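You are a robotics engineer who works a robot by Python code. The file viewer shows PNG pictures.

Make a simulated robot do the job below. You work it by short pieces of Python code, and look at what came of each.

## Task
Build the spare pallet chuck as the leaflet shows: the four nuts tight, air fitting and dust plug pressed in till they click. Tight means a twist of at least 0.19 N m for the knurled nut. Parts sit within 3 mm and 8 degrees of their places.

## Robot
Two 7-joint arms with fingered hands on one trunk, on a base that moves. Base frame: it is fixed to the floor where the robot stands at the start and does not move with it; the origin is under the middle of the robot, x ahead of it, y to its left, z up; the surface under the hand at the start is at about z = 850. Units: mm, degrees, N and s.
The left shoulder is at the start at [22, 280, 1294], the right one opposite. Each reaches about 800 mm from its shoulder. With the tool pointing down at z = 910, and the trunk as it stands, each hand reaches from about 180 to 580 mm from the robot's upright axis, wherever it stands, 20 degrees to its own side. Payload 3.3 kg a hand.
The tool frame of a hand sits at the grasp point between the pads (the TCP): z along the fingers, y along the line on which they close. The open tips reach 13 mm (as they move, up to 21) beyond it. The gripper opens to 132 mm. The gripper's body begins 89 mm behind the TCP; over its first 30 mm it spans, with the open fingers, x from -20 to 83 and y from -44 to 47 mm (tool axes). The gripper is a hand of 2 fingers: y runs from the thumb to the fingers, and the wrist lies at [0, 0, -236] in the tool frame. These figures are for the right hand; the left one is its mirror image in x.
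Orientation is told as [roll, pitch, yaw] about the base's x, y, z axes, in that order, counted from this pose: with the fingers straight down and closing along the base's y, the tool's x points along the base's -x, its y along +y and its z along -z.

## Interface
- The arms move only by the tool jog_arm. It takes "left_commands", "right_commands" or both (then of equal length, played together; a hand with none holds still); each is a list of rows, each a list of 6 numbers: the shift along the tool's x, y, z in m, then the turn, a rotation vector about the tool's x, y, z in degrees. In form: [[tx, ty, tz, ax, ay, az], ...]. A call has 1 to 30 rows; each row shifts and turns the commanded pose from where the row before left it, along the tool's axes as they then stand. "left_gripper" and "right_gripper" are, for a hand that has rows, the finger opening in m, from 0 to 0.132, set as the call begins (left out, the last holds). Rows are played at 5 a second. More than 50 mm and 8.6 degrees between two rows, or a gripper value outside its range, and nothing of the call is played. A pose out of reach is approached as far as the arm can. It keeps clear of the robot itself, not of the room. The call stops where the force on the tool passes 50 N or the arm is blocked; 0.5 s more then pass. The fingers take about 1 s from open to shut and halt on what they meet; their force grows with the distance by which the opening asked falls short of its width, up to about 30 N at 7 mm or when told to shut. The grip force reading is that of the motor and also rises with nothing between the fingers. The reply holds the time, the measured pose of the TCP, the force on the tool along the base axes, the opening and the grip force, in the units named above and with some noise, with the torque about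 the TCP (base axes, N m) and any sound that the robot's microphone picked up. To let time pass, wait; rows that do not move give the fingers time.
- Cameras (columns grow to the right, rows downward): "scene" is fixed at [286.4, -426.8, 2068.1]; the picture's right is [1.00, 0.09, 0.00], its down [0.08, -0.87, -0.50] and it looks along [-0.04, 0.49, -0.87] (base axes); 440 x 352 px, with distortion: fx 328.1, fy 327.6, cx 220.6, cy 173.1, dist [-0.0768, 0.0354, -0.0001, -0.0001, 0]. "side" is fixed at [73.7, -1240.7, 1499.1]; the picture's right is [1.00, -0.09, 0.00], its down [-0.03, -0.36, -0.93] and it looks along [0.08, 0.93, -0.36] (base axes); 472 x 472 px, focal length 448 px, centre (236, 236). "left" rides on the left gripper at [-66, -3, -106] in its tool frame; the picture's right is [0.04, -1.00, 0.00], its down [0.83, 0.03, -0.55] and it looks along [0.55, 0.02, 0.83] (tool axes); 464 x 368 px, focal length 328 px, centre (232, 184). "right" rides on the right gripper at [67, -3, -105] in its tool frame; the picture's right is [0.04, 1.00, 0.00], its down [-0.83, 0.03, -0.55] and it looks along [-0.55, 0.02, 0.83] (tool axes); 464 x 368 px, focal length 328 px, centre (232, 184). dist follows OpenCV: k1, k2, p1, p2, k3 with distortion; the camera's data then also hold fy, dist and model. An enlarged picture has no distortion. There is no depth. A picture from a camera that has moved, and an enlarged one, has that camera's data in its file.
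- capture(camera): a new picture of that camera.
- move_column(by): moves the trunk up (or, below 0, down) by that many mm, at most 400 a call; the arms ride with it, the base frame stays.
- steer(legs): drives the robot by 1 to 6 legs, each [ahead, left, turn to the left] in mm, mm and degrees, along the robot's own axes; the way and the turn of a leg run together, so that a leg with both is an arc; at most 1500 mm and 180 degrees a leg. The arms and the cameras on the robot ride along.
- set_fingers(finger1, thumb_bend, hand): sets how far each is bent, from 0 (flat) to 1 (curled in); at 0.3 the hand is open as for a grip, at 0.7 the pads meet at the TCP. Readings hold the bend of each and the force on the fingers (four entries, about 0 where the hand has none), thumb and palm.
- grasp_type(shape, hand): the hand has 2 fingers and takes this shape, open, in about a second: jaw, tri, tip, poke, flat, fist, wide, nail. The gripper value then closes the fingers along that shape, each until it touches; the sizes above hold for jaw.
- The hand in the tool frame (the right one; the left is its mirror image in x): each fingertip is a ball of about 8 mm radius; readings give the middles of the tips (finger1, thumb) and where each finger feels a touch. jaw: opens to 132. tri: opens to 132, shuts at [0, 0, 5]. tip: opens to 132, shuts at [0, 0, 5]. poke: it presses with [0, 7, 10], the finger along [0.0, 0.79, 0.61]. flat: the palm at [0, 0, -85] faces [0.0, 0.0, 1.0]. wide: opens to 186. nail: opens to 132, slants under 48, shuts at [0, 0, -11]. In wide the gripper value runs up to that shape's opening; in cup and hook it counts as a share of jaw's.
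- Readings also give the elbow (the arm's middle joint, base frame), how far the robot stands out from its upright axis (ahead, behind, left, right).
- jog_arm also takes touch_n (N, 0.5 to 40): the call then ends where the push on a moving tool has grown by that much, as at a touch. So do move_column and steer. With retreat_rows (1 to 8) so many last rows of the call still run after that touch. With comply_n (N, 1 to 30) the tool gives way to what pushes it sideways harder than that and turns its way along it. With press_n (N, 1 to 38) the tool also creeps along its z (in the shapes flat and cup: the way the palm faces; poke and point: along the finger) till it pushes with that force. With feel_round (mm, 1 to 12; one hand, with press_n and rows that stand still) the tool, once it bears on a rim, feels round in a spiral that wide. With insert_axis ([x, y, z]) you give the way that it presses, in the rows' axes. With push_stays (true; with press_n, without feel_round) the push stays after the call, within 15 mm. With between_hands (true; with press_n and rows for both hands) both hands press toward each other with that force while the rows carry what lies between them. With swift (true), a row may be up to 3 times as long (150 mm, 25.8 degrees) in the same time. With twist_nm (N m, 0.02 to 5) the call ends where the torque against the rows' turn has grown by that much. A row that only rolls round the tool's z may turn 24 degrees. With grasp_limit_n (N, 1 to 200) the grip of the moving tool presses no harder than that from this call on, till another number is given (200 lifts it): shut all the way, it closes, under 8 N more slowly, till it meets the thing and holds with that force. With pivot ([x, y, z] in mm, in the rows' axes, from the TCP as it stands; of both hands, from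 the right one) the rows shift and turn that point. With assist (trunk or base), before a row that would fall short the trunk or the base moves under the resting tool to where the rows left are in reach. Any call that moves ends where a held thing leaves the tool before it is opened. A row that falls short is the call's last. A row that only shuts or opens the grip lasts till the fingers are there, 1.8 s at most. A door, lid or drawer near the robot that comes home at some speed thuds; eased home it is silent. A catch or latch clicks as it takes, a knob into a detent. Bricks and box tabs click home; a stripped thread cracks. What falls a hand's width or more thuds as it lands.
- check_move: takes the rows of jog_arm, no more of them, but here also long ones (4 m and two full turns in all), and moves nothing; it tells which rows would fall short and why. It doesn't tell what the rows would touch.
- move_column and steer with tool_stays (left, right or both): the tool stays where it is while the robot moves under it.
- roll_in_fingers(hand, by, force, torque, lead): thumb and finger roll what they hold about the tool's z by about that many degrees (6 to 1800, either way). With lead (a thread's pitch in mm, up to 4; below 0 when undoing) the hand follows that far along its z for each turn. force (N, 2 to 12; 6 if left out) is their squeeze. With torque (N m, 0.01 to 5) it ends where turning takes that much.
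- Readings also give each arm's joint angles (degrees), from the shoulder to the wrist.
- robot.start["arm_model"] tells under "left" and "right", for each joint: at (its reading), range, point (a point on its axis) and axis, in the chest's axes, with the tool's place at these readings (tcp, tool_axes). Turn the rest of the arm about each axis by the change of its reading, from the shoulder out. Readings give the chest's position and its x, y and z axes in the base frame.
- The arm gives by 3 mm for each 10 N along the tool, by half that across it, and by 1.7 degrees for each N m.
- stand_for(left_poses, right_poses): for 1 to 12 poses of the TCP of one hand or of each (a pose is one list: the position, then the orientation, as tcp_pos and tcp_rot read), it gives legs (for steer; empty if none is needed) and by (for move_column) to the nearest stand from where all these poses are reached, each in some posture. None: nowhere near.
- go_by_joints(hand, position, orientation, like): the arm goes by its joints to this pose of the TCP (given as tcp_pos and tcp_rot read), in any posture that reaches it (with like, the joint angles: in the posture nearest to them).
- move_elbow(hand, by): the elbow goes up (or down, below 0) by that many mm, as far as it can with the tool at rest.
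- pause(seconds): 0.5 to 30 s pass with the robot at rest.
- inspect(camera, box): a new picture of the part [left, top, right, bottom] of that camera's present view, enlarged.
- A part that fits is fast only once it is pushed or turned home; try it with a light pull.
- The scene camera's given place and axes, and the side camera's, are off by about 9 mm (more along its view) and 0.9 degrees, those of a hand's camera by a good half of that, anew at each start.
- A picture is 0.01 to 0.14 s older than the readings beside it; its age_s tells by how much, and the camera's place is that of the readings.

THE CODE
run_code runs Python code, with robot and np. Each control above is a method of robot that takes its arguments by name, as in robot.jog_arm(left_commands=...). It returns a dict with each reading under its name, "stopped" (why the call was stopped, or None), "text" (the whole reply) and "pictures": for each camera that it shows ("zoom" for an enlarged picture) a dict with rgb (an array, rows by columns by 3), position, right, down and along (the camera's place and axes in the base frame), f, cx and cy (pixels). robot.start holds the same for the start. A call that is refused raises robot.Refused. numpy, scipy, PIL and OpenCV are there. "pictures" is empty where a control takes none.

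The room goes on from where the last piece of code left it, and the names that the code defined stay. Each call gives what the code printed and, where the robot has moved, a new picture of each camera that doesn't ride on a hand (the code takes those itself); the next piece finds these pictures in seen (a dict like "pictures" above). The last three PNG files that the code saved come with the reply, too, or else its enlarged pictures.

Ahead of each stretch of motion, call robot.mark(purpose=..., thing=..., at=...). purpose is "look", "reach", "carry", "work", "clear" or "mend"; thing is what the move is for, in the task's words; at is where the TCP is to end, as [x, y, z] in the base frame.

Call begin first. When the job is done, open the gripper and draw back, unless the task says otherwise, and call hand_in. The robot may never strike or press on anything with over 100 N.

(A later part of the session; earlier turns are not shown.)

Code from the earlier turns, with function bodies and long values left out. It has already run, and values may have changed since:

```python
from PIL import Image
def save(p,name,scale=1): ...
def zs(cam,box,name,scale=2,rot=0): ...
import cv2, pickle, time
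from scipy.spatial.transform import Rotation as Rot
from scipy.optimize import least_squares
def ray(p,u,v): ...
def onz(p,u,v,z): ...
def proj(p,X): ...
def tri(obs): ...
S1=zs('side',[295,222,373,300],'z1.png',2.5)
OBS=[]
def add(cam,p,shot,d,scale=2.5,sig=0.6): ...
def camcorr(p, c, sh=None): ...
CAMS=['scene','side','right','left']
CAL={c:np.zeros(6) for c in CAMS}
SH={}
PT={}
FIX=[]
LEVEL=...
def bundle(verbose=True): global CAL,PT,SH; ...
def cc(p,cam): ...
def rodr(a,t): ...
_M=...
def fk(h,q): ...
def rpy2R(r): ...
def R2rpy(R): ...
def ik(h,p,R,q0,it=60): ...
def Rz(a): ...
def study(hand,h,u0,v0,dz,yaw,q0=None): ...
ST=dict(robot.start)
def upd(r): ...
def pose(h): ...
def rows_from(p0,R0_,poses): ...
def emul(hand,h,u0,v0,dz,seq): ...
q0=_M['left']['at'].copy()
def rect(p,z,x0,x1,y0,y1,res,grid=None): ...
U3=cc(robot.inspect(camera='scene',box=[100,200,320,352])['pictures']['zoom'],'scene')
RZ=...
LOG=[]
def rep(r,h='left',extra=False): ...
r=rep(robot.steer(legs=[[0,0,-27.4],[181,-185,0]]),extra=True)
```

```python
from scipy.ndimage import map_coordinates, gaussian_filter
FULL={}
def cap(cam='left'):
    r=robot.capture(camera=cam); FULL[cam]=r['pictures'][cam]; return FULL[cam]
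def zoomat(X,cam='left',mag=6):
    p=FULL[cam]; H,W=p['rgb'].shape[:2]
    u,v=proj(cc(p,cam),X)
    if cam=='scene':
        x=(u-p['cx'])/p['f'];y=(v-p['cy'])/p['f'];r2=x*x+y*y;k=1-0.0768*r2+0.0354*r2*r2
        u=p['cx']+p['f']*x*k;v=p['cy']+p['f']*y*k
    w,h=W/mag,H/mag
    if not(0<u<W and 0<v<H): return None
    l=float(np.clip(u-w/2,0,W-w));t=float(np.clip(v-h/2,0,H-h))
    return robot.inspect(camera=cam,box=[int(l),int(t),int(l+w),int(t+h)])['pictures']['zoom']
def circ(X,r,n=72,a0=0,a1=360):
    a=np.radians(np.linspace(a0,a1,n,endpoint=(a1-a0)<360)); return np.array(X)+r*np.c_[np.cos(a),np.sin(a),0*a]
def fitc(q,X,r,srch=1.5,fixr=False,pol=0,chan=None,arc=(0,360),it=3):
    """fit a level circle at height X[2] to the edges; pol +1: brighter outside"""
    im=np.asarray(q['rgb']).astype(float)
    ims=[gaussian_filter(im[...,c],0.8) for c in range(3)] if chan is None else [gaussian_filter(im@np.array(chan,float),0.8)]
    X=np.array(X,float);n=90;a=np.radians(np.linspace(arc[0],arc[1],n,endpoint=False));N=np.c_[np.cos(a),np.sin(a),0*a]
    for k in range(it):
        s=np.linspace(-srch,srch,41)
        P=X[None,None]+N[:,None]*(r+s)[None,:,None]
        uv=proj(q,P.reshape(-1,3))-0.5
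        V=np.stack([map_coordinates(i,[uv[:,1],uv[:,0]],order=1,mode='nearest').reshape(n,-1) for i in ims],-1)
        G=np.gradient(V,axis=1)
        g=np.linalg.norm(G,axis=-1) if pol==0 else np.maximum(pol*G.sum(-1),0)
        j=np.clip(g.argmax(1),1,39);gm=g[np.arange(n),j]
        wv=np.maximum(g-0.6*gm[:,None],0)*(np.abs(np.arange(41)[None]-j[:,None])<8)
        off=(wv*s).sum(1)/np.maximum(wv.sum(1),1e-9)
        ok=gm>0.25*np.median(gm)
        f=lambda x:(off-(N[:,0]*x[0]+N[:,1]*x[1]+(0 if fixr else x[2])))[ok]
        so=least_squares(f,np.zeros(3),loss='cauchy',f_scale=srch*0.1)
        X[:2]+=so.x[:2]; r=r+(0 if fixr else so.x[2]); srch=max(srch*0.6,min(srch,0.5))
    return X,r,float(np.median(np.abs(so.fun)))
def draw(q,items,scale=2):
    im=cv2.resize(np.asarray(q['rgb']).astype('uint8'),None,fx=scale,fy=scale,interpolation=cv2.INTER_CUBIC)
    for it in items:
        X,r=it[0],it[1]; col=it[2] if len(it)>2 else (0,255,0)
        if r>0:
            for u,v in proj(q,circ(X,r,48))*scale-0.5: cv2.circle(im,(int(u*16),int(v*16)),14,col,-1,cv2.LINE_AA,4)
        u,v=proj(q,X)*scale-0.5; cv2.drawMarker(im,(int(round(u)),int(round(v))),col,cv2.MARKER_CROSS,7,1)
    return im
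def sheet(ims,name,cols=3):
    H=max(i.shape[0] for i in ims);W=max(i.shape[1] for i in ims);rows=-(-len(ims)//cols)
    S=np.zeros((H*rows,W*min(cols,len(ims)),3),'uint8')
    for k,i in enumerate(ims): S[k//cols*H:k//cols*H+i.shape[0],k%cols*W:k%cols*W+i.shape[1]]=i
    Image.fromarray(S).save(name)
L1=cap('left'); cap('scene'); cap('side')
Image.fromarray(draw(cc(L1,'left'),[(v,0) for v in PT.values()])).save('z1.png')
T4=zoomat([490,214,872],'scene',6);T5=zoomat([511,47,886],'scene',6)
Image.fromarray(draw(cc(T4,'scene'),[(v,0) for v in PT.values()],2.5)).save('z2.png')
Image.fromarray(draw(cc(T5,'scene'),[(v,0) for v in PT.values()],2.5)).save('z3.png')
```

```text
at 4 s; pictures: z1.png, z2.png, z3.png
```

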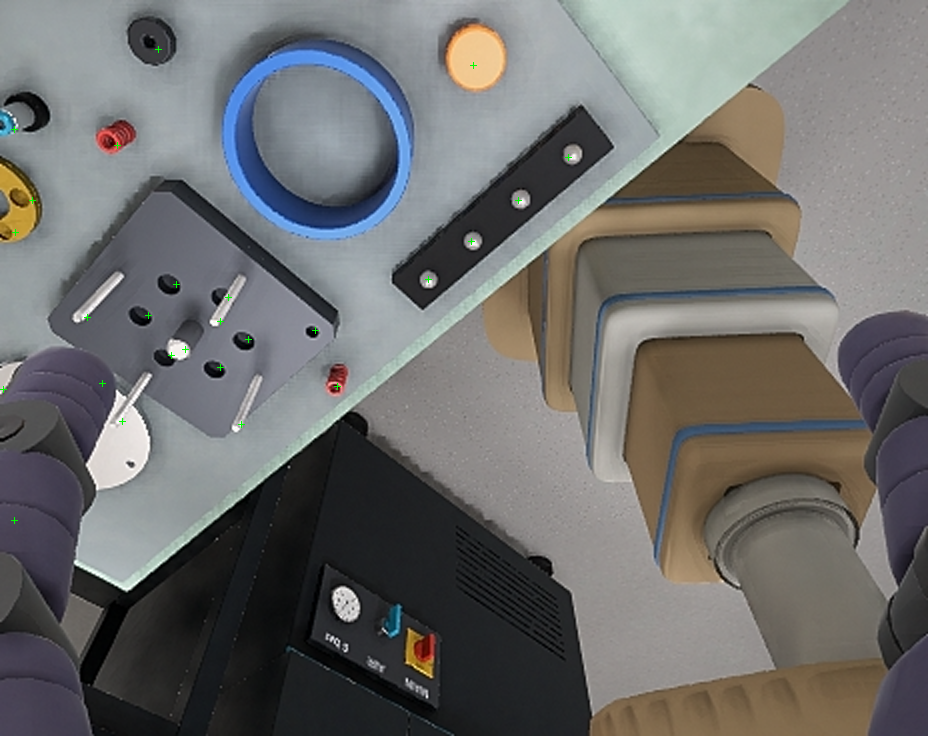

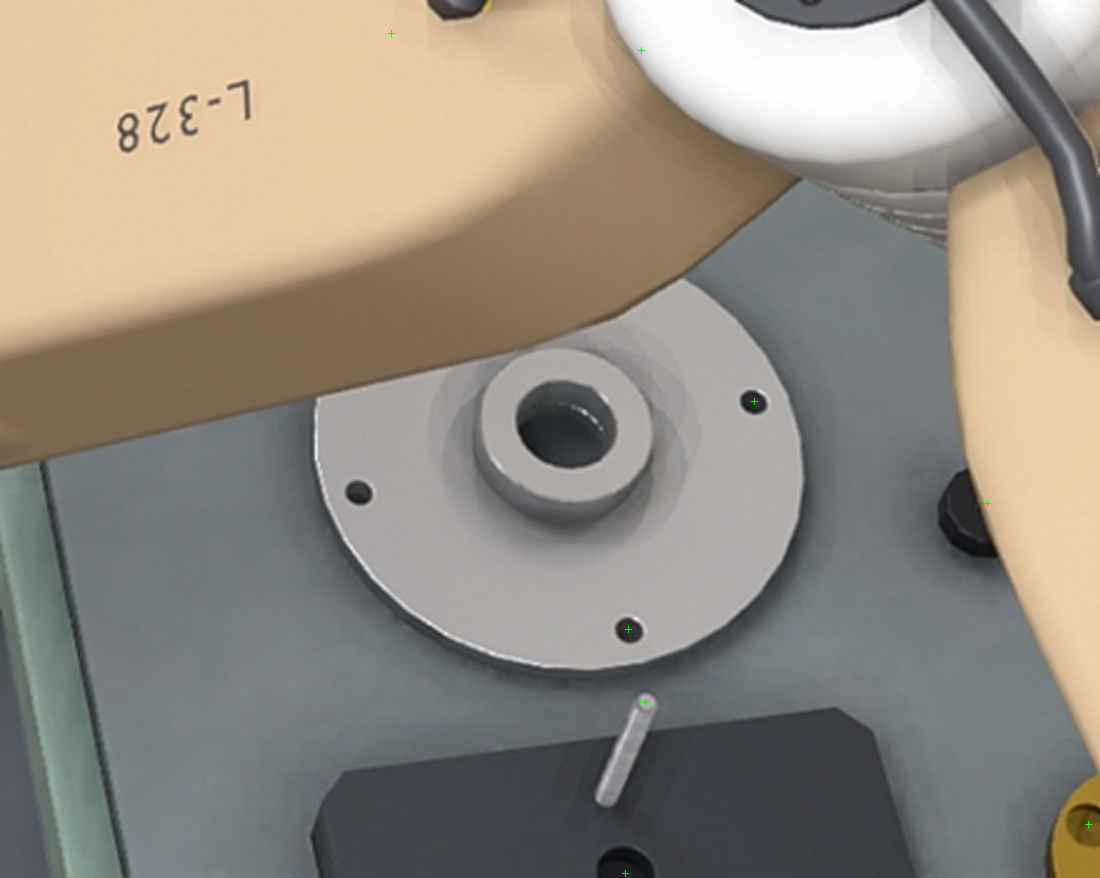

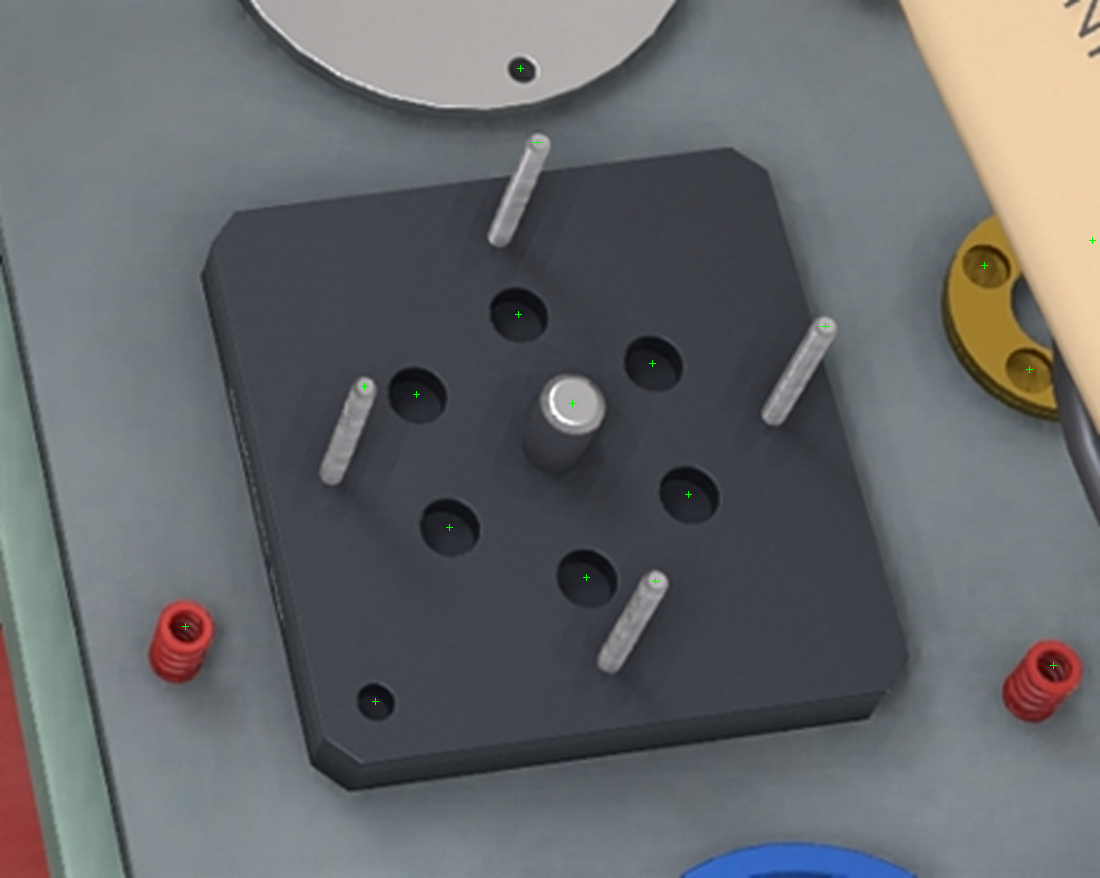

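```python
add('left',L1,'l1',dict(fh=(312,331),pa=(244,340),pb=(214,369),pd=(140,315),pe=(169,284),post=(178,349),sR=(214,322),sF=(78,318),sN=(236,428),sp1=(335,387),b1=(428,279),b2=(473,240),b3=(521,199),b4=(572,153),n1=(150,41),sp2=(109,141),plug=(477,57)),scale=2,sig=0.6)
add('scene',T4,None,dict(cv1=(629,630),cv2=(754,402),cv4=(358,492),sL=(646,702)))
add('side',S1,None,dict(cv4=(98,425),cv3=(178,302),cvh=(313,333)))
add('scene',T4,None,dict(cvh=(566,424)))
LEVEL[-1]=['cv1','cv2','cv3','cv4']
PT['cv3']=np.array([471.6,269,872])
import inspect as _i
SHSIG={'r0':[6,6,.5,.08,.08,.8]}
def bundle(verbose=True,show=None):
    global CAL,SH,PT
    names=sorted({o[3] for o in OBS}); shots=sorted({o[2] for o in OBS if o[2]})
    x0=[CAL[c] for c in CAMS]+[SH.get(s,np.zeros(6)) for s in shots]+[PT[n] if n in PT else tri([(cc(o[1],o[0]),o[4],o[5]) for o in OBS if o[3]==n])[0] for n in names]
    x0=np.concatenate(x0); n0=24+6*len(shots); ni={n:i for i,n in enumerate(names)}
    groups={}
    for o in OBS: groups.setdefault((o[0],o[2]),[]).append(o)
    G=[]
    for (cam,shot),g in groups.items():
        p=g[0][1]; Rm=np.array([p['right'],p['down'],p['along']],float).T; U,_,Vt=np.linalg.svd(Rm)
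        G.append((CAMS.index(cam),shots.index(shot) if shot else None,np.array(p['position'],float),U@Vt,np.array([ni[o[3]] for o in g]),np.array([[(o[4]-o[1]['cx'])/o[1]['f'],(o[5]-o[1]['cy'])/o[1]['f']] for o in g]),np.array([[o[6]/o[1]['f']] for o in g]),g))
    def res(x,det=False):
        P=x[n0:].reshape(-1,3); r=[];dd=[]
        RR=Rot.from_rotvec(np.radians(x[:n0].reshape(-1,6)[:,3:])).as_matrix()
        for ci,si,pos,Rm,idx,xy,sg,g in G:
            pos=pos+Rm@x[6*ci:6*ci+3]; Rm=Rm@RR[ci]
            if si is not None: pos=pos+x[24+6*si:27+6*si]; Rm=RR[4+si]@Rm
            Q=(P[idx]-pos)@Rm; e=(Q[:,:2]/Q[:,2:]-xy)/sg; r.append(e.ravel())
            if det: dd+=[(o[0],o[2],o[3],np.round(ee,1)) for o,ee in zip(g,e) if np.abs(ee).max()>2.5]
        for i,c in enumerate(CAMS): r.append(x[6*i:6*i+6]/(np.array([8,8,9,.6,.6,.7]) if i<2 else np.array([3,3,4,.3,.3,.3])))
        for i,s in enumerate(shots): r.append(x[24+6*i:30+6*i]/np.array(SHSIG.get(s,[.25,.25,.25,.08,.08,.08])))
        for L in LEVEL:
            z=np.array([P[ni[n],2] for n in L if n in ni])
            if len(z)>1: r.append((z-z.mean())/0.1)
        for n,X,s in FIX:
            if n in ni: r.append((P[ni[n]]-np.array(X))/np.array(s))
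        for ci,X,s in CFIX: r.append((x[6*ci:6*ci+6]-np.array(X))/np.array(s))
        if det: return dd
        return np.concatenate(r)
    s=least_squares(res,x0,loss='soft_l1',f_scale=2,max_nfev=40,x_scale='jac')
    x=s.x; dd=res(x,True)
    CAL={c:x[6*i:6*i+6] for i,c in enumerate(CAMS)}; SH={k:x[24+6*i:30+6*i] for i,k in enumerate(shots)}
    PT.update({n:x[n0+3*i:n0+3*i+3] for i,n in enumerate(names)})
    cov=np.linalg.pinv(s.jac.T@s.jac); sd=np.sqrt(np.diag(cov))
    if verbose:
        print('rms',round(np.sqrt(np.mean(s.fun**2)),2),'outliers',dd)
        for i,c in enumerate(CAMS): print(c,np.round(CAL[c],2),np.round(sd[6*i:6*i+6],2))
        for k in SH: print(k,np.round(SH[k],2))
        for i,n in enumerate(names):
            if show is None or n in show: print(n,np.round(PT[n],1),np.round(sd[n0+3*i:n0+3*i+3],1))
CFIX=[]
t0=time.time(); bundle(show=['fh','post','fit','cvh','cv3']); print(time.time()-t0)
FEAT={**{k:dict(r=7.2,pol=1) for k in ['pa','pb','pc','pd','pe','pf']},'fh':dict(r=4.5,pol=1),**{k:dict(r=3.2,pol=1) for k in ['cv1','cv2','cv3','cv4']},**{k:dict(r=6,pol=1) for k in ['cg1','cg2','cg3','cg4']},'post':dict(r=6,pol=0)}
def cs(p,cam,shot): return camcorr(p,CAL[cam],SH.get(shot))
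def measure(names,shot,cam='left',srch=1.2,name='z1.png',mag=6,feat={}):
    out={};ims=[]
    for n in names:
        z=zoomat(PT[n],cam,mag)
        if z is None: continue
        f={**FEAT.get(n,{}),**feat.get(n,{})};q=cs(z,cam,shot)
        X,r,e=fitc(q,PT[n],f['r'],srch=f.get('srch',srch),pol=f.get('pol',0),chan=f.get('chan'),arc=f.get('arc',(0,360)),fixr=f.get('fixr',False))
        u,v=proj(q,X); out[n]=(cam,z,shot,n,u,v,1.0)
        print(n,np.round(X,2),'d',np.round(X-PT[n],2)[:2],'r %.2f e %.2f'%(r,e))
        im=draw(q,[(X,r)],1); rp=max(np.abs(proj(q,circ(X,r))-[u,v]).max()*1.6,30)
        M=np.array([[150/rp,0,150-u*150/rp],[0,150/rp,150-v*150/rp]]); im=cv2.warpAffine(im,M,(300,300),flags=cv2.INTER_CUBIC)
        cv2.putText(im,n,(4,16),0,.6,(255,255,0),1); ims.append(im)
    if ims: sheet(ims,name,4)
    return out
m=measure(['fh','pa','pb','pd','pe','post','cv4','cg1'],'l1')
```

```text
rms 0.39 outliers []
scene [ 1.41 -3.39  4.03  0.42  0.5   0.41] [4.54 4.96 5.73 0.21 0.21 0.22]
side [ 4.03  1.33 -6.36 -0.41  0.05 -0.3 ] [5.13 3.53 7.22 0.07 0.21 0.12]
right [-0.38  1.91 -6.11 -0.07 -0.19 -0.05] [2.78 2.91 3.54 0.15 0.21 0.25]
left [-0.08 -1.13  7.61 -0.01  0.13  0.05] [2.7  2.7  3.53 0.23 0.25 0.22]
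l1 [-0.    0.   -0.02 -0.01  0.01  0.  ]
r0 [ 0.09 -1.49  0.09 -0.01 -0.01 -0.43]
cv3 [473.  266.3 875.5] [4.  5.4 4.5]
cvh [491.6 210.4 889.7] [3.8 4.9 4.4]
fh [467.7 -27.3 889.3] [3.4 3.7 4.4]
fit [673.5  33.3 902.8] [3.7 4.1 4.3]
post [512.9  43.8 918.6] [3.5 4.  4.3]
0.7400102615356445
fh [466.98 -26.97 889.27] d [-0.76  0.35] r 4.84 e 0.05
pa [485.95  20.35 889.28] d [-0.69  0.66] r 7.88 e 0.06
pb [478.15  55.46 889.28] d [-0.71  0.54] r 7.84 e 0.05
pd [538.98  69.3  889.28] d [-0.64  0.97] r 7.77 e 0.07
pe [546.69  34.1  889.28] d [-0.62  0.84] r 7.84 e 0.06
post [512.09  44.76 918.58] d [-0.78  1.  ] r 5.85 e 0.16
cv4 [436.42 193.52 875.54] d [-0.09  1.43] r 3.93 e 0.05
cg1 [639.78  80.93 876.84] d [-0.32  1.52] r 6.37 e 0.02
at 4 s; pictures: z1.png
```

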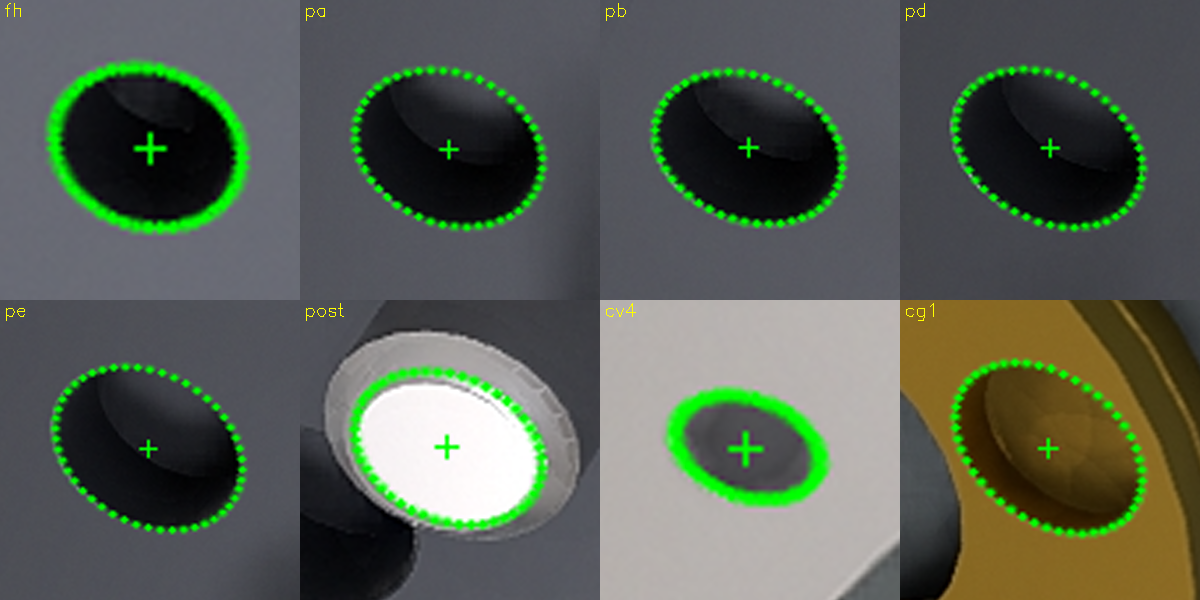

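```python
OBS[:]=[o for o in OBS if o[2]!='l1']
OBS+=[m[k] for k in ['fh','pa','pb','pd','pe','cv4','cg1']]
for k in ['pa','pb','pc','pd','pe','pf']: FEAT[k]['r']=7.8
FEAT['fh']['r']=4.8
for k in ['cv1','cv2','cv3','cv4']: FEAT[k]['r']=3.9
for k in ['cg1','cg2','cg3','cg4']: FEAT[k]['r']=6.4
for mg in (1.2,2,3,6):
    z=zoomat(PT['pa'],'left',mg); print(mg,fitc(cs(z,'left','l1'),[485.95,20.35,889.28],7.8,srch=2.5,pol=1))
PT['ring']=np.array([578.,-87,908]); FEAT['ring']=dict(r=48,srch=3,chan=[-1,0,1])
FEAT['plug']=dict(r=16,srch=2.5,chan=[1,0,-1])
for k in ['b1','b2','b3','b4']: FEAT[k]=dict(r=6)
L1z={k:zoomat(PT[k],'left',mg) for k,mg in [('ring',3),('plug',6),('b1',6),('b2',6),('b3',6),('b4',6),('n1',6),('sp2',6),('sp1',6),('sR',6),('sF',6),('sN',6)]}
YAW={'left':-28.2}
def plan(wps,h='left',v=42,w=7.5,blend=35,ramp=2.0,nmin=2,start=None):
    """wps: [(xyz,yaw)], tool upright. Rounded corners, eased ends."""
    p0,R_=pose(h) if start is None else start
    y0=R2rpy(R_)[2]; y0+=360*round((YAW[h]-y0)/360)
    W=[np.r_[p0,y0]]+[np.r_[p,y] for p,y in wps]
    pts=[W[0]]
    for i in range(1,len(W)-1):
        a,b,c=W[i-1],W[i],W[i+1];la=max(np.linalg.norm((b-a)[:3]),1e-6);lc=max(np.linalg.norm((c-b)[:3]),1e-6)
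        A=b+(a-b)*min(blend/la,0.5);C=b+(c-b)*min(blend/lc,0.5)
        pts+=[(1-t)**2*A+2*t*(1-t)*b+t*t*C for t in np.linspace(0,1,12)]
    pts.append(W[-1]);pts=np.array(pts)
    d=np.diff(pts,axis=0);ds=np.maximum(np.maximum(np.linalg.norm(d[:,:3],axis=1)/v,np.abs(d[:,3])/w),1e-9);S=np.r_[0,np.cumsum(ds)]
    n=max(nmin,int(np.ceil(S[-1])))
    while True:
        k=np.arange(n)+0.5;sp=np.minimum(1,np.minimum(k/ramp,(n-k)/(ramp*1.3)))
        if sp.sum()>=S[-1]: break
        n+=1
    s=np.cumsum(sp)/sp.sum()*S[-1]
    Q=np.stack([np.interp(s,S,pts[:,j]) for j in range(4)],1)
    tilt=Rot.from_matrix(R_@rpy2R([0,0,y0]).T).as_rotvec()
    poses=[(q[:3],Rot.from_rotvec(tilt*(1-si/S[-1])).as_matrix()@rpy2R([0,0,q[3]])) for q,si in zip(Q,s)]
    return rows_from(p0,R_,poses)
def go(wps,grip=None,h='left',hold=0,check=True,pk={},**kw):
    rows=plan(wps,h,**pk)+[[0.]*6]*hold
    assert len(rows)<=30,len(rows)
    if check:
        c=robot.check_move(**{h+'_commands':rows})
        if 'every row is in reach' not in c['text']: print(c['text']); raise RuntimeError('reach')
    a={h+'_commands':rows}
    if grip is not None: a[h+'_gripper']=grip/1000
    r=robot.jog_arm(**a,**kw); YAW[h]=wps[-1][1]
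    rep(r,h); print('   rows',len(rows),'err',np.round(pose(h)[0]-np.array(wps[-1][0]),1),'q',r[h+'_joint angles'])
    return r
robot.mark(purpose='reach',thing='air fitting',at=[673,33,892])
r=go([((612,-70,1070),45)],grip=30)
L2=cap('left')
Image.fromarray(draw(cc(L2,'left'),[(v,0) for v in PT.values()])).save('z1.png')
cap('side');cap('scene')
save(zoomat(pose('left')[0]+[0,0,40],'side',5),'z2.png',2); save(zoomat(pose('left')[0]+[0,0,40],'scene',5),'z3.png',2)
```

```text
1.2 (array([485.96589325,  20.18711356, 889.28      ]), np.float64(7.552590633209791), 0.21622851733041118)
2 (array([486.03602474,  20.23146194, 889.28      ]), np.float64(7.74714140587009), 0.09196602367157493)
3 (array([486.01355499,  20.28770123, 889.28      ]), np.float64(7.7576580350617395), 0.05777526576504953)
6 (array([485.95503893,  20.35527482, 889.28      ]), np.float64(7.860404644644953), 0.04890667547805269)
t 7.7 stop None | pos [609.1, -68.6, 1072.9] rot [0.1, -0.3, 45.0] | F [0.4, 0.3, 0.0] T [0.02, -0.03, 0.05] | w 30.7 gf 0.0 tips [[0.1, 22.3, 5.1], [-0.2, -23.1, 4.0]] ff [0.1, 0.1, 0.0, 0.0, 0.1, 0.1]
   >> left joints allow a turn about the tool's z of: [110.0, -230.0]
   rows 13 err [-2.9  1.4  2.9] q [131.0, 49.8, -133.6, 100.0, -75.4, 22.2, -63.7]
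at 8 s; pictures: scene, side, z1.png, z2.png, z3.png
```

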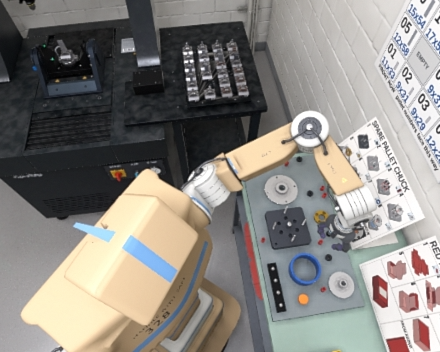

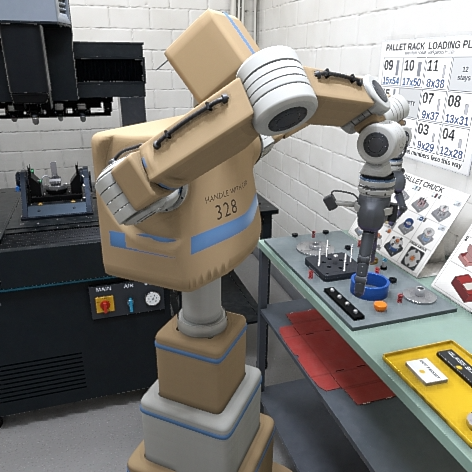

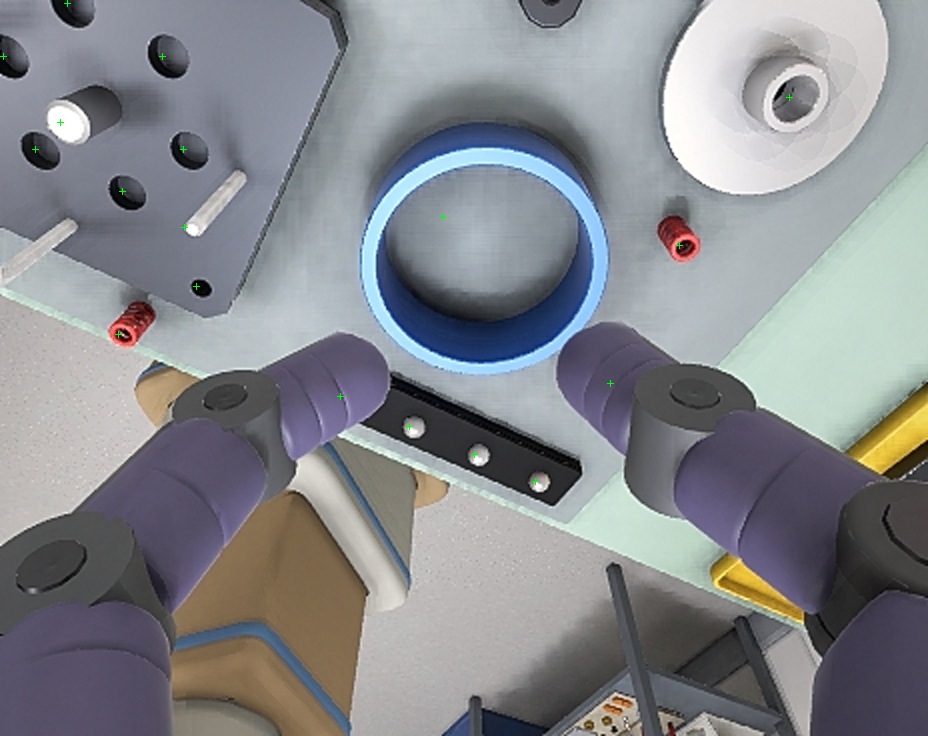

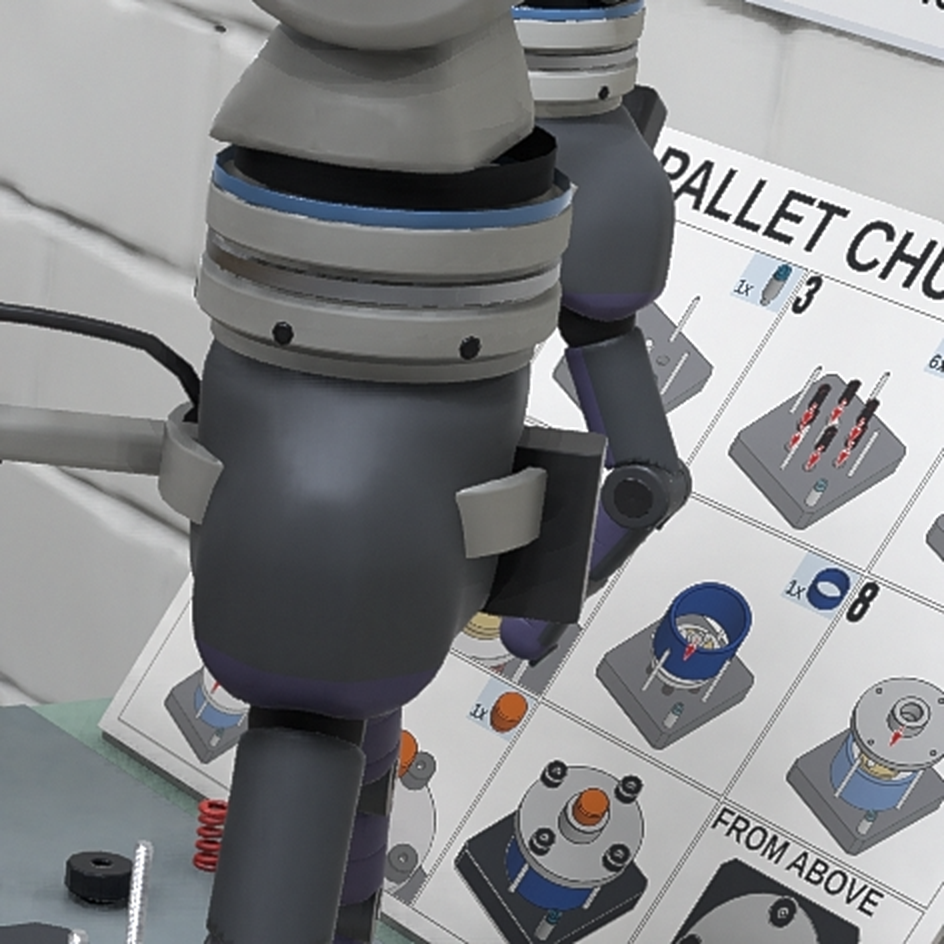

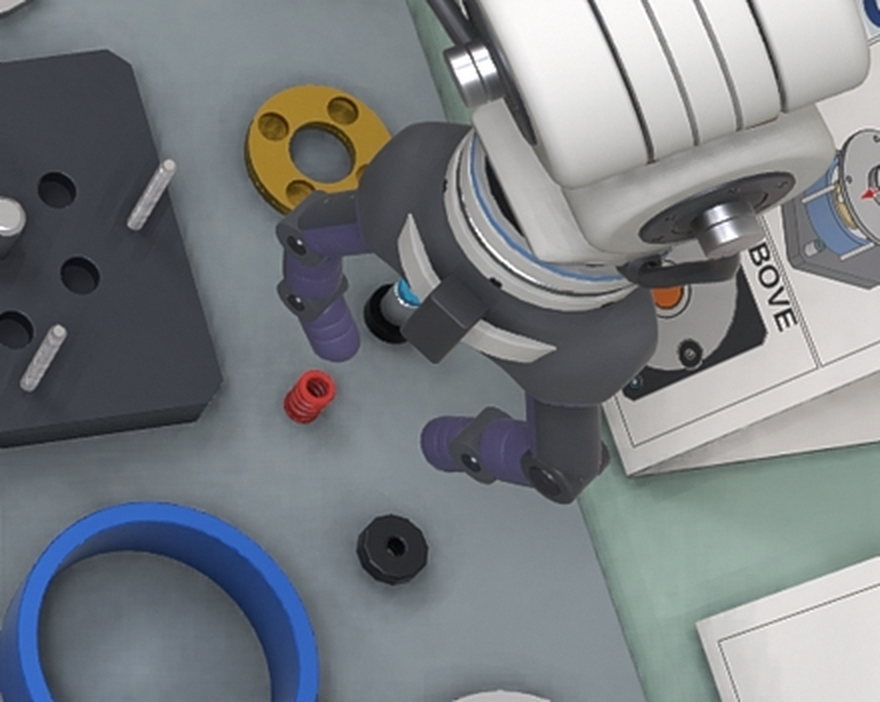

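```python
print(LOG[-1])
r=robot.capture(camera='left'); print(r.keys(), r['text']); print(r['pictures']['left']['position'],L2['position'])
m=measure(['fh','pa','pb','pc','pd','pe','pf'],'l2',srch=4)
```

```text
t: 7.7
left_tcp_pos: [609.1, -68.6, 1072.9]
left_tcp_rot: [0.1, -0.3, 45.0]
left_contact_force: [0.4, 0.3, 0.0]
left_ft_torque: [0.02, -0.03, 0.05]
left_gripper_width: 30.7
left_gripper_force: 0.0
left_shape: jaw
left_bend: [0.61, 0.61]
left_finger forces: [0.1, 0.1, 0.0, 0.0, 0.1, 0.1]
left_fingertips: [[0.1, 22.3, 5.1], [-0.2, -23.1, 4.0]]
left_joint angles: [131.0, 49.8, -133.6, 100.0, -75.4, 22.2, -63.7]
left_elbow: [471.7, 91.3, 1408.5]
right_tcp_pos: [381.2, -526.3, 1135.9]
right_tcp_rot: [-0.2, 0.2, -28.0]
right_contact_force: [-0.4, 0.6, -0.7]
right_ft_torque: [-0.01, -0.01, 0.01]
right_gripper_width: 131.7
right_gripper_force: 0.2
right_shape: jaw
right_bend: [0.3, 0.3]
right_finger forces: [0.1, 0.0, 0.0, 0.0, 0.1, 0.0]
right_fingertips: [[0.0, 74.3, 4.6], [0.0, -74.0, 5.1]]
right_joint angles: [126.5, 3.1, -111.9, 85.2, -73.8, 37.4, 80.5]
right_elbow: [183.2, -616.1, 1458.3]
left joints allow a turn about the tool's z of: [110.0, -230.0]
trunk travel left (down, up): [-575.0, 186.0]
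robot x, y, heading: [77.8, -253.9, -28.1]
stands out: [448.0, 295.0, 568.0, 341.0]
chest position: [82.5, -255.2, 1293.8]
chest axes: [[0.8822, -0.4707, -0.0111], [0.4707, 0.8823, -0.0015], [0.0105, -0.0039, 0.9999]]
dict_keys(['stopped', 'text', 'taken', 'pictures']) taken
[ 657.7  -24.9 1177.4] [ 657.7  -24.9 1177.4]
fh [468.5  -29.59 889.27] d [ 0.76 -2.27] r 4.82 e 0.02
pa [487.54  17.79 889.28] d [ 0.91 -1.91] r 7.90 e 0.04
pb [479.59  53.11 889.28] d [ 0.73 -1.81] r 7.91 e 0.04
pc [506.18  77.68 889.28] d [ 0.86 -1.39] r 8.01 e 0.04
pd [540.73  66.76 889.28] d [ 1.1  -1.57] r 8.02 e 0.02
pe [548.59  31.31 889.28] d [ 1.29 -1.95] r 7.95 e 0.04
pf [522.03   6.88 889.29] d [ 1.25 -2.22] r 7.93 e 0.04
at 8 s; pictures: z1.png
```

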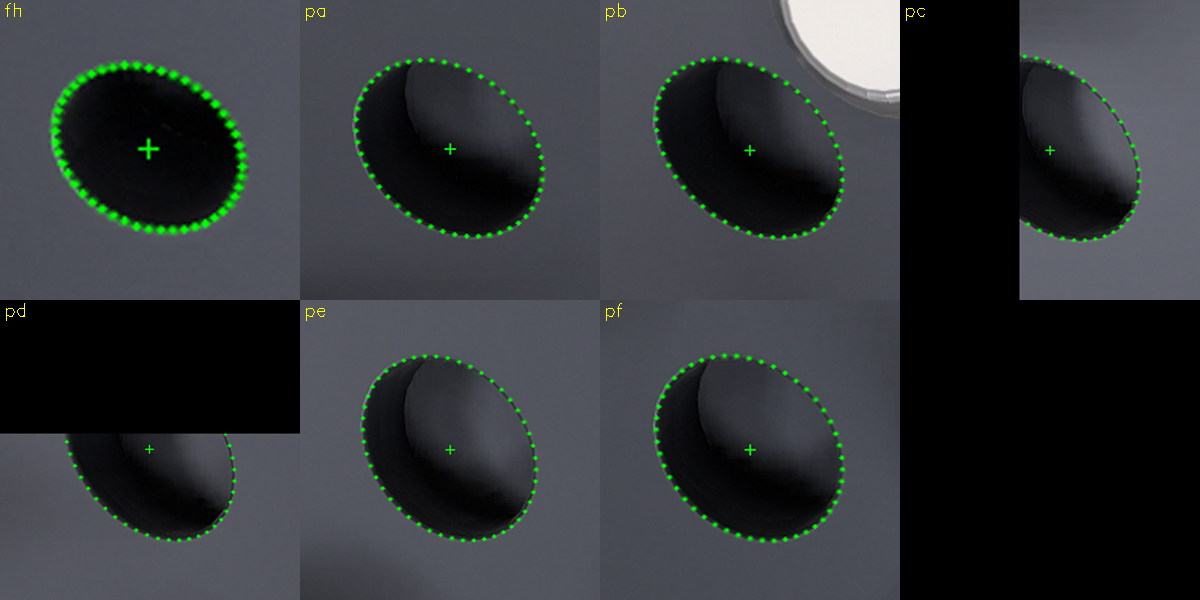

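```python
OBS+=[m[k] for k in ['fh','pa','pb','pe','pf']]
def fits(q,X,r,srch=1.5,fixr=False,pol=0,chan=None,arc=(0,360),it=3):
    """sphere outline; arc in picture degrees (0 right, 90 down)"""
    im=np.asarray(q['rgb']).astype(float)
    ims=[gaussian_filter(im[...,c],0.8) for c in range(3)] if chan is None else [gaussian_filter(im@np.array(chan,float),0.8)]
    X=np.array(X,float);n=90;a=np.radians(np.linspace(arc[0],arc[1],n,endpoint=False))
    for k in range(it):
        d=X-q['position'];d/=np.linalg.norm(d);e1=np.cross(q['down'],d);e1/=np.linalg.norm(e1);e2=np.cross(d,e1)
        N=np.cos(a)[:,None]*e1+np.sin(a)[:,None]*e2
        s=np.linspace(-srch,srch,41);P=X[None,None]+N[:,None]*(r+s)[None,:,None];uv=proj(q,P.reshape(-1,3))-0.5
        V=np.stack([map_coordinates(i,[uv[:,1],uv[:,0]],order=1,mode='nearest').reshape(n,-1) for i in ims],-1)
        G=np.gradient(V,axis=1);g=np.linalg.norm(G,axis=-1) if pol==0 else np.maximum(pol*G.sum(-1),0)
        j=np.clip(g.argmax(1),1,39);gm=g[np.arange(n),j]
        wv=np.maximum(g-0.6*gm[:,None],0)*(np.abs(np.arange(41)[None]-j[:,None])<8);off=(wv*s).sum(1)/np.maximum(wv.sum(1),1e-9)
        ok=gm>0.25*np.median(gm)
        so=least_squares(lambda x:(off-(np.cos(a)*x[0]+np.sin(a)*x[1]+(0 if fixr else x[2])))[ok],np.zeros(3),loss='cauchy',f_scale=srch*0.1)
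        X+=e1*so.x[0]+e2*so.x[1];r=r+(0 if fixr else so.x[2]);srch=max(srch*0.6,min(srch,0.5))
    return X,r,float(np.median(np.abs(so.fun))),X+N*r
def dots(q,P,scale=1,im=None,col=(0,255,0)):
    if im is None: im=cv2.resize(np.asarray(q['rgb']).astype('uint8'),None,fx=scale,fy=scale,interpolation=cv2.INTER_CUBIC)
    for u,v in np.atleast_2d(proj(q,P))*scale-0.5: cv2.circle(im,(int(u*16),int(v*16)),12,col,-1,cv2.LINE_AA,4)
    return im
ims=[]
L2z={k:zoomat(PT[k],'left',mg) for k,mg in [('ring',2.5),('b2',6),('b3',6),('b4',6),('pis',6),('sp3',6),('sp1',6),('sR',6),('post',6)]}
for shot,Z in (('l1',L1z),('l2',L2z)):
    for k in ['b1','b2','b3','b4']:
        if k in Z:
            q=cs(Z[k],'left',shot);X,r_,e,P=fits(q,PT[k],6,srch=3.5,pol=-1,it=4);u,v=proj(q,X);print(shot,k,X-PT[k],r_,e)
            OBS.append(('left',Z[k],shot,k,u,v,1.5));ims.append(dots(q,P[::3]))
bundle(show=['fh','post','fit'])
p,R_=pose('left')
for tp,arc in zip(ST['left_fingertips'],[(-130,50),(130,310)]):
    X=p+R_@np.array(tp);z=zoomat(X,'left',4);q=cc(z,'left');Y,r_,e,P=fits(q,X,8,srch=3,arc=arc,it=4);print(tp,R_.T@(Y-X),r_,e);ims.append(dots(q,X,im=dots(q,P[::3]),col=(255,0,0)))
sheet(ims,'z1.png',3)
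print(R_.T@(L2['position']-p),R_.T@L2['along'],R_.T@L2['right'])
```

```text
l1 b1 [-0.40038085  0.20268979  0.21731236] 5.934429742023795 0.024530971532550662
l1 b2 [-0.54819137  0.27522629  0.25711084] 5.894215346525129 0.02715029406669993
l1 b3 [-0.54036366  0.18744423  0.20564106] 5.887642538907926 0.0259594284176081
l1 b4 [-0.93395479 -0.31811866  0.30542486] 5.295187371190843 0.1764861170575629
l2 b2 [ 1.39482189 -2.08813924  0.04584025] 5.978885531370724 0.03290838864180857
l2 b3 [ 1.65337455 -1.93515819  0.13190671] 5.97797742351113 0.02734587365412082
l2 b4 [ 1.69886217 -1.59905186  0.18363662] 5.9636145833004175 0.023278193010781576
rms 0.39 outliers []
scene [ 1.57 -1.83  3.46  0.55  0.6   0.46] [3.84 4.33 4.7  0.18 0.19 0.22]
side [ 3.29  0.73 -4.79 -0.36  0.15 -0.29] [4.57 3.28 5.41 0.06 0.2  0.11]
right [-0.34  2.62 -7.07 -0.1  -0.13 -0.  ] [2.71 2.9  3.54 0.14 0.2  0.25]
left [-3.4  -3.14  5.61 -0.19  0.34  0.21] [1.4  2.08 2.6  0.13 0.18 0.19]
l1 [ 0.01 -0.01 -0.02 -0.01  0.01  0.  ]
l2 [-0.02  0.01 -0.   -0.02 -0.   -0.  ]
r0 [ 1.49 -1.28  0.11 -0.01 -0.01 -0.5 ]
fh [469.3 -26.8 890.9] [0.8 0.8 3.6]
fit [675.2  33.6 904.4] [1.3 1.3 3.6]
post [514.6  44.2 920.3] [1.  1.1 3.6]
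[0.1, 22.3, 5.1] [-0.964111   -2.06607759  1.11356693] 7.387113092850025 0.2923657257573626
[-0.2, -23.1, 4.0] [ 3.27057481 -0.73507292 -2.2705126 ] 9.11369732450967 0.06120854667316465
[ -65.81221947   -3.28303007 -104.16272597] [0.55280072 0.02329499 0.8329589 ] [ 0.0439851  -0.99899976 -0.00127388]
at 8 s; pictures: z1.png
```

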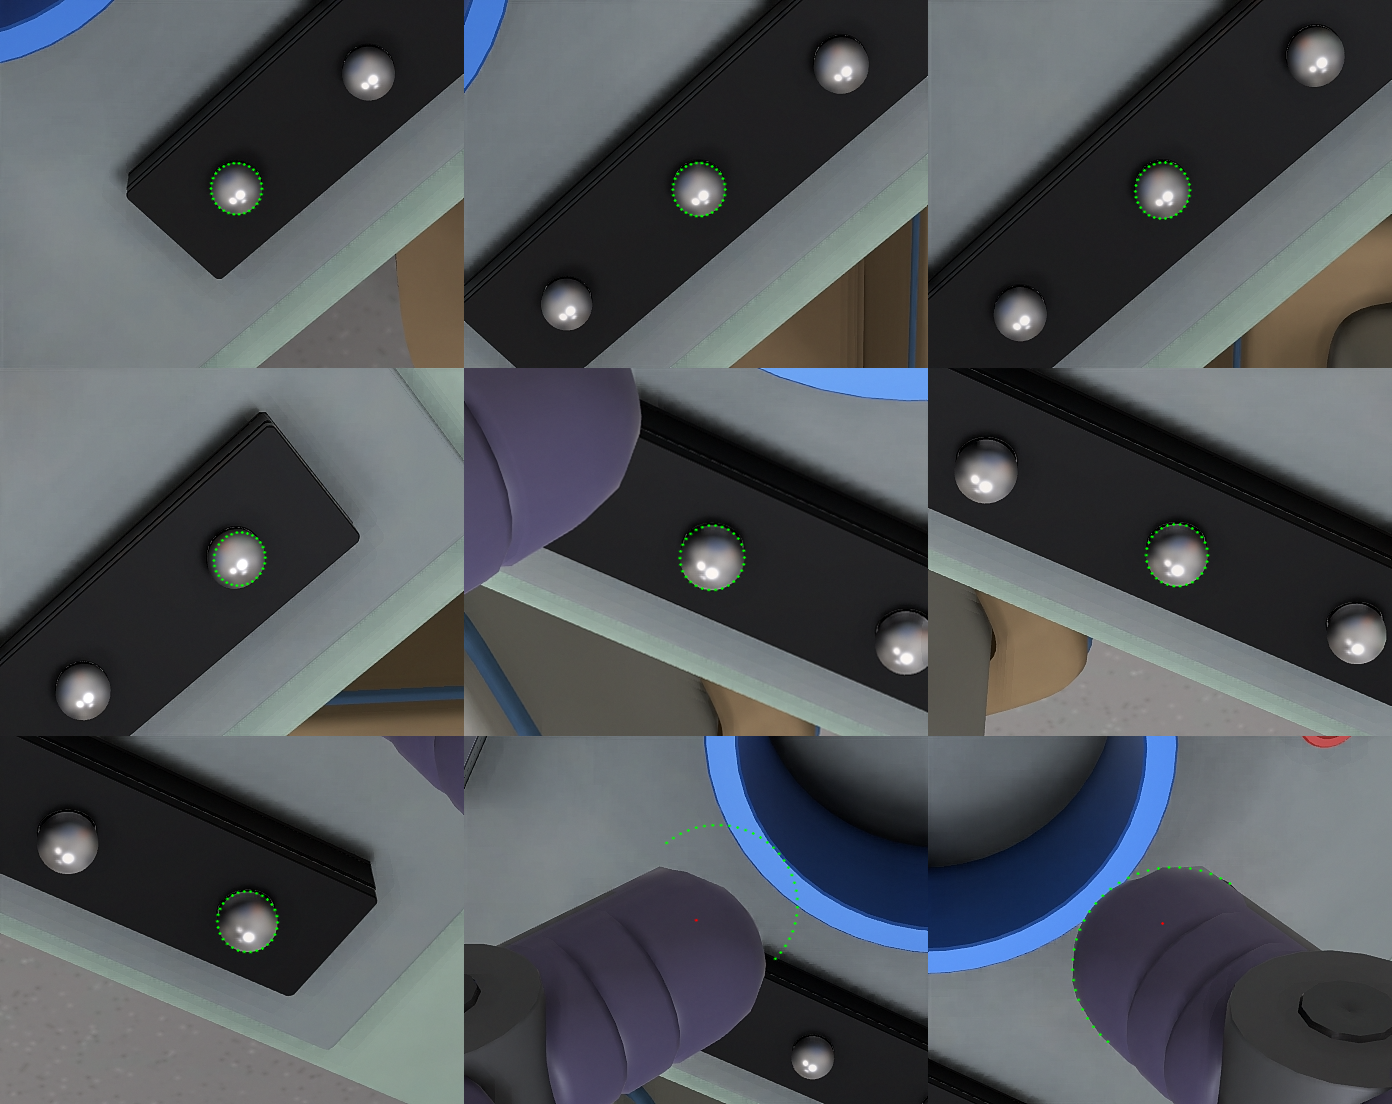

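```python
OBS[:]=[o for o in OBS if not(o[2]=='l1' and o[3]=='b4')]
ims=[];cand=[]
def tryfit(z,cam,shot,n,r,sig=1.5,**k):
    q=cs(z,cam,shot);X,r_,e=fitc(q,PT[n],r,**k);u,v=proj(q,X);print(len(cand),shot,n,X.round(2),(X-PT[n]).round(2)[:2],'r %.2f e %.2f'%(r_,e))
    cand.append((cam,z,shot,n,u,v,sig));im=dots(q,np.vstack([circ(X,r_,40),X]));cv2.putText(im,'%d %s'%(len(cand)-1,n),(4,16),0,.6,(255,255,0),1);ims.append(im);return X,r_
qa=cs(RZ[1],'right','r0');PT['ring']=tri([(qa,221,224),(cs(L2,'left','l2'),485/2,260/2),(cs(L1,'left','l1'),316/2,145/2)])[0];print(PT['ring'])
for z,cam,shot in[(RZ[1],'right','r0'),(L1z['ring'],'left','l1'),(L2z['ring'],'left','l2')]: tryfit(z,cam,shot,'ring',50,srch=2.5,it=4)
for n,z,shot in[('sp2',L1z['sp2'],'l1'),('sp1',L1z['sp1'],'l1'),('sp3',L2z['sp3'],'l2'),('sp1',L2z['sp1'],'l2')]: tryfit(z,'left',shot,n,3.7,srch=1.5,pol=1)
tryfit(L1z['n1'],'left','l1','n1',2.6,srch=1.5,pol=1)
tryfit(L2z['pis'],'left','l2','pis',8.5,srch=2)
sheet(ims,'z1.png',3)
```

```text
[ 573.42759284 -113.25471281  900.31403619]
0 r0 ring [ 573.76 -111.97  900.31] [0.33 1.28] r 51.76 e 0.20
1 l1 ring [ 571.5  -113.88  900.31] [-1.92 -0.62] r 51.60 e 0.26
2 l2 ring [ 570.85 -114.8   900.31] [-2.57 -1.54] r 52.13 e 0.23
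3 l1 sp2 [637.54  -5.03 892.56] [-0.19 -0.23] r 3.97 e 0.04
4 l1 sp1 [421.95 -11.5  892.61] [0.16 0.1 ] r 4.49 e 0.04
5 l2 sp3 [ 636.33 -179.11  892.6 ] [-0.23 -0.84] r 4.47 e 0.06
6 l2 sp1 [422.24 -11.65 892.61] [ 0.44 -0.04] r 3.95 e 0.03
7 l1 n1 [665.06 -61.57 883.49] [0.22 0.18] r 3.22 e 0.05
8 l2 pis [ 704.13 -156.57  899.31] [-0.07  0.02] r 9.04 e 0.02
at 8 s; pictures: z1.png
```

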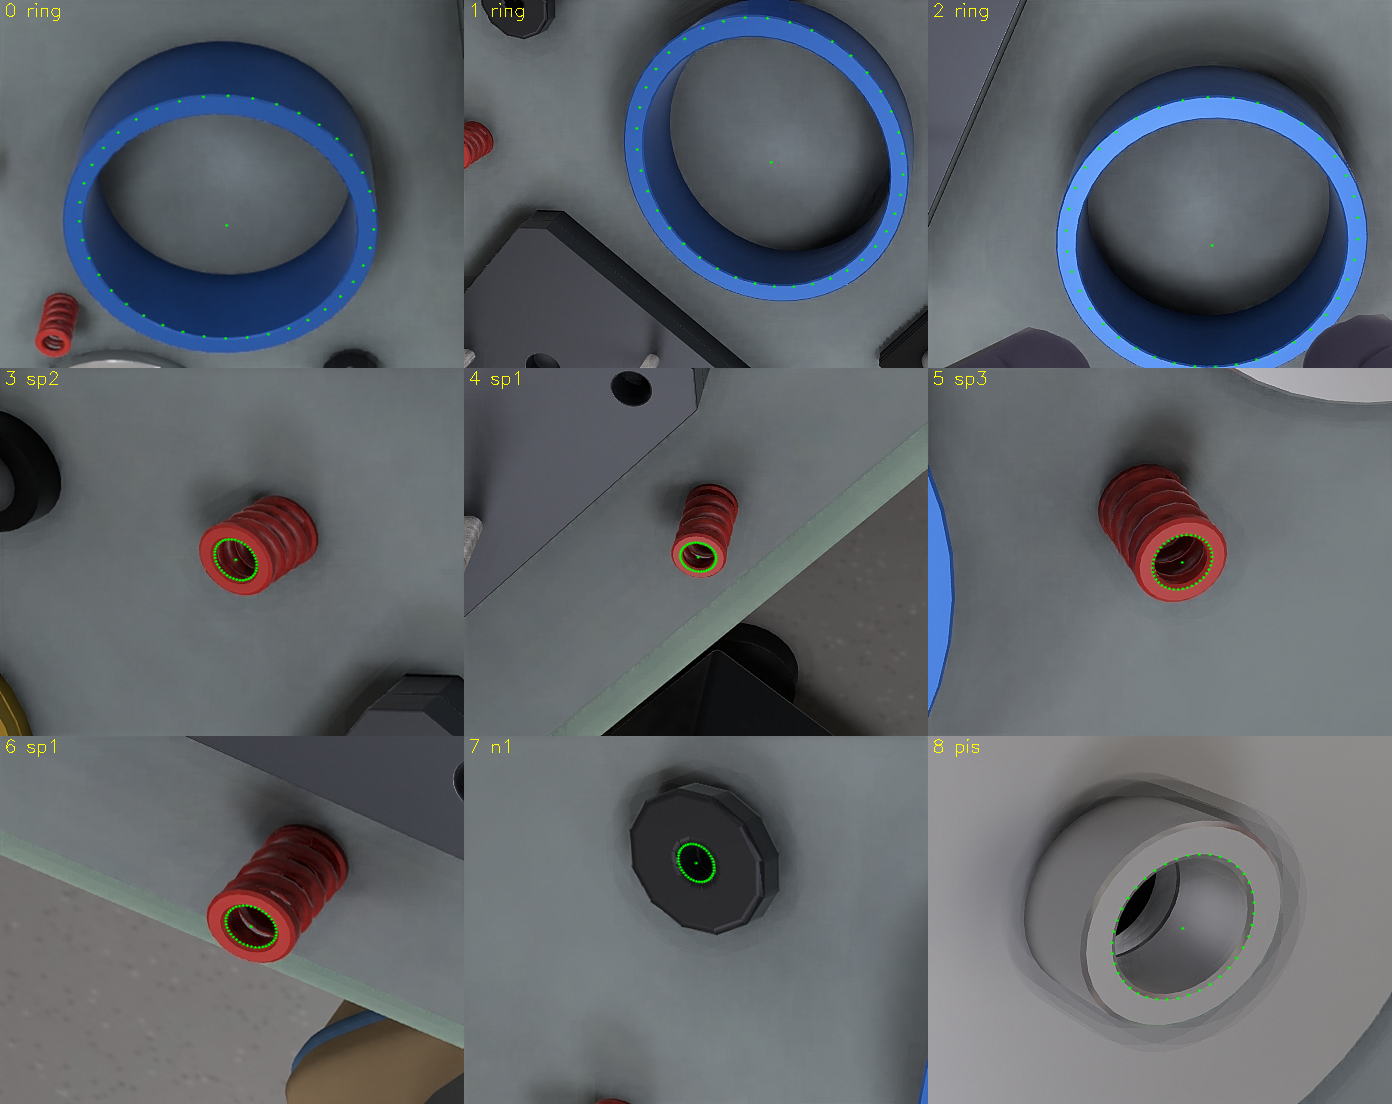

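```python
OBS+=[c[:6]+(2.0,) for c in cand[3:]]
ims=[];cand=[]
PT['ring']=np.array([573.,-112.5,908.5])
for it in range(2):
    ims=[];cand=[]
    for z,cam,shot in[(RZ[1],'right','r0'),(L1z['ring'],'left','l1'),(L2z['ring'],'left','l2')]: tryfit(z,cam,shot,'ring',48,srch=3,it=4,sig=0.8)
    PT['ring'],e=tri([(cs(c[1],c[0],c[2]),c[4],c[5]) for c in cand]);print(PT['ring'],e)
sheet(ims,'z1.png',3)
OBS+=cand
bundle(show=['fh','post','fit','ring'])
r=go([((675,34,975),100)])
L3=cap('left')
Image.fromarray(draw(cc(L3,'left'),[(v,0) for v in PT.values()])).save('z2.png')
print(ST['chest position'])
```

```text
0 r0 ring [ 571.27 -113.74  908.5 ] [-1.73 -1.24] r 47.01 e 0.09
1 l1 ring [ 571.08 -113.57  908.5 ] [-1.92 -1.07] r 47.41 e 0.04
2 l2 ring [ 570.93 -114.18  908.5 ] [-2.07 -1.68] r 47.49 e 0.03
[ 571.07484599 -113.81729521  908.98410079] [0.15, 0.11, 0.19]
0 r0 ring [ 570.93 -113.72  908.98] [-0.15  0.1 ] r 46.94 e 0.09
1 l1 ring [ 571.14 -113.73  908.98] [0.07 0.09] r 47.35 e 0.04
2 l2 ring [ 571.08 -114.02  908.98] [ 0.01 -0.2 ] r 47.40 e 0.03
[ 571.074191   -113.81776579  908.98509613] [0.15, 0.11, 0.19]
rms 0.39 outliers []
scene [ 2.27 -0.65  4.14  0.6   0.59  0.48] [3.66 4.14 4.59 0.17 0.18 0.21]
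side [ 3.86  0.61 -3.12 -0.34  0.16 -0.27] [4.53 3.21 5.14 0.05 0.2  0.11]
right [-0.39  2.84 -7.28 -0.09 -0.1   0.02] [2.71 2.94 3.55 0.13 0.2  0.25]
left [-3.03 -3.12  5.42 -0.22  0.28  0.19] [1.2  2.03 2.59 0.11 0.16 0.19]
l1 [ 0.01 -0.01 -0.   -0.02  0.01 -0.02]
l2 [-0.02  0.01 -0.02 -0.01  0.01  0.02]
r0 [ 1.96 -1.46  0.11 -0.   -0.01 -0.51]
fh [469.6 -26.9 891.7] [0.8 0.8 3.5]
fit [675.2  33.3 905.2] [1.3 1.2 3.5]
post [514.8  43.9 921. ] [1.  1.1 3.5]
ring [ 571.2 -113.8  909.6] [0.8 0.7 3.5]
t 10.0 stop None | pos [675.7, 33.0, 973.5] rot [0.0, -0.1, 100.2] | F [-0.4, 0.1, 0.5] T [-0.01, 0.04, 0.01] | w 30.7 gf 0.1 tips [[0.1, 22.3, 5.1], [-0.2, -23.1, 4.0]] ff [0.0, 0.0, 0.0, 0.0, 0.1, 0.0]
   >> left joints allow a turn about the tool's z of: [140.0, -210.0]
   rows 10 err [ 0.7 -1.  -1.5] q [110.3, 57.7, -130.5, 73.0, -70.2, 16.7, -37.3]
[85.0, -254.4, 1293.5]
at 10 s; pictures: scene, side, z1.png, z2.png
```

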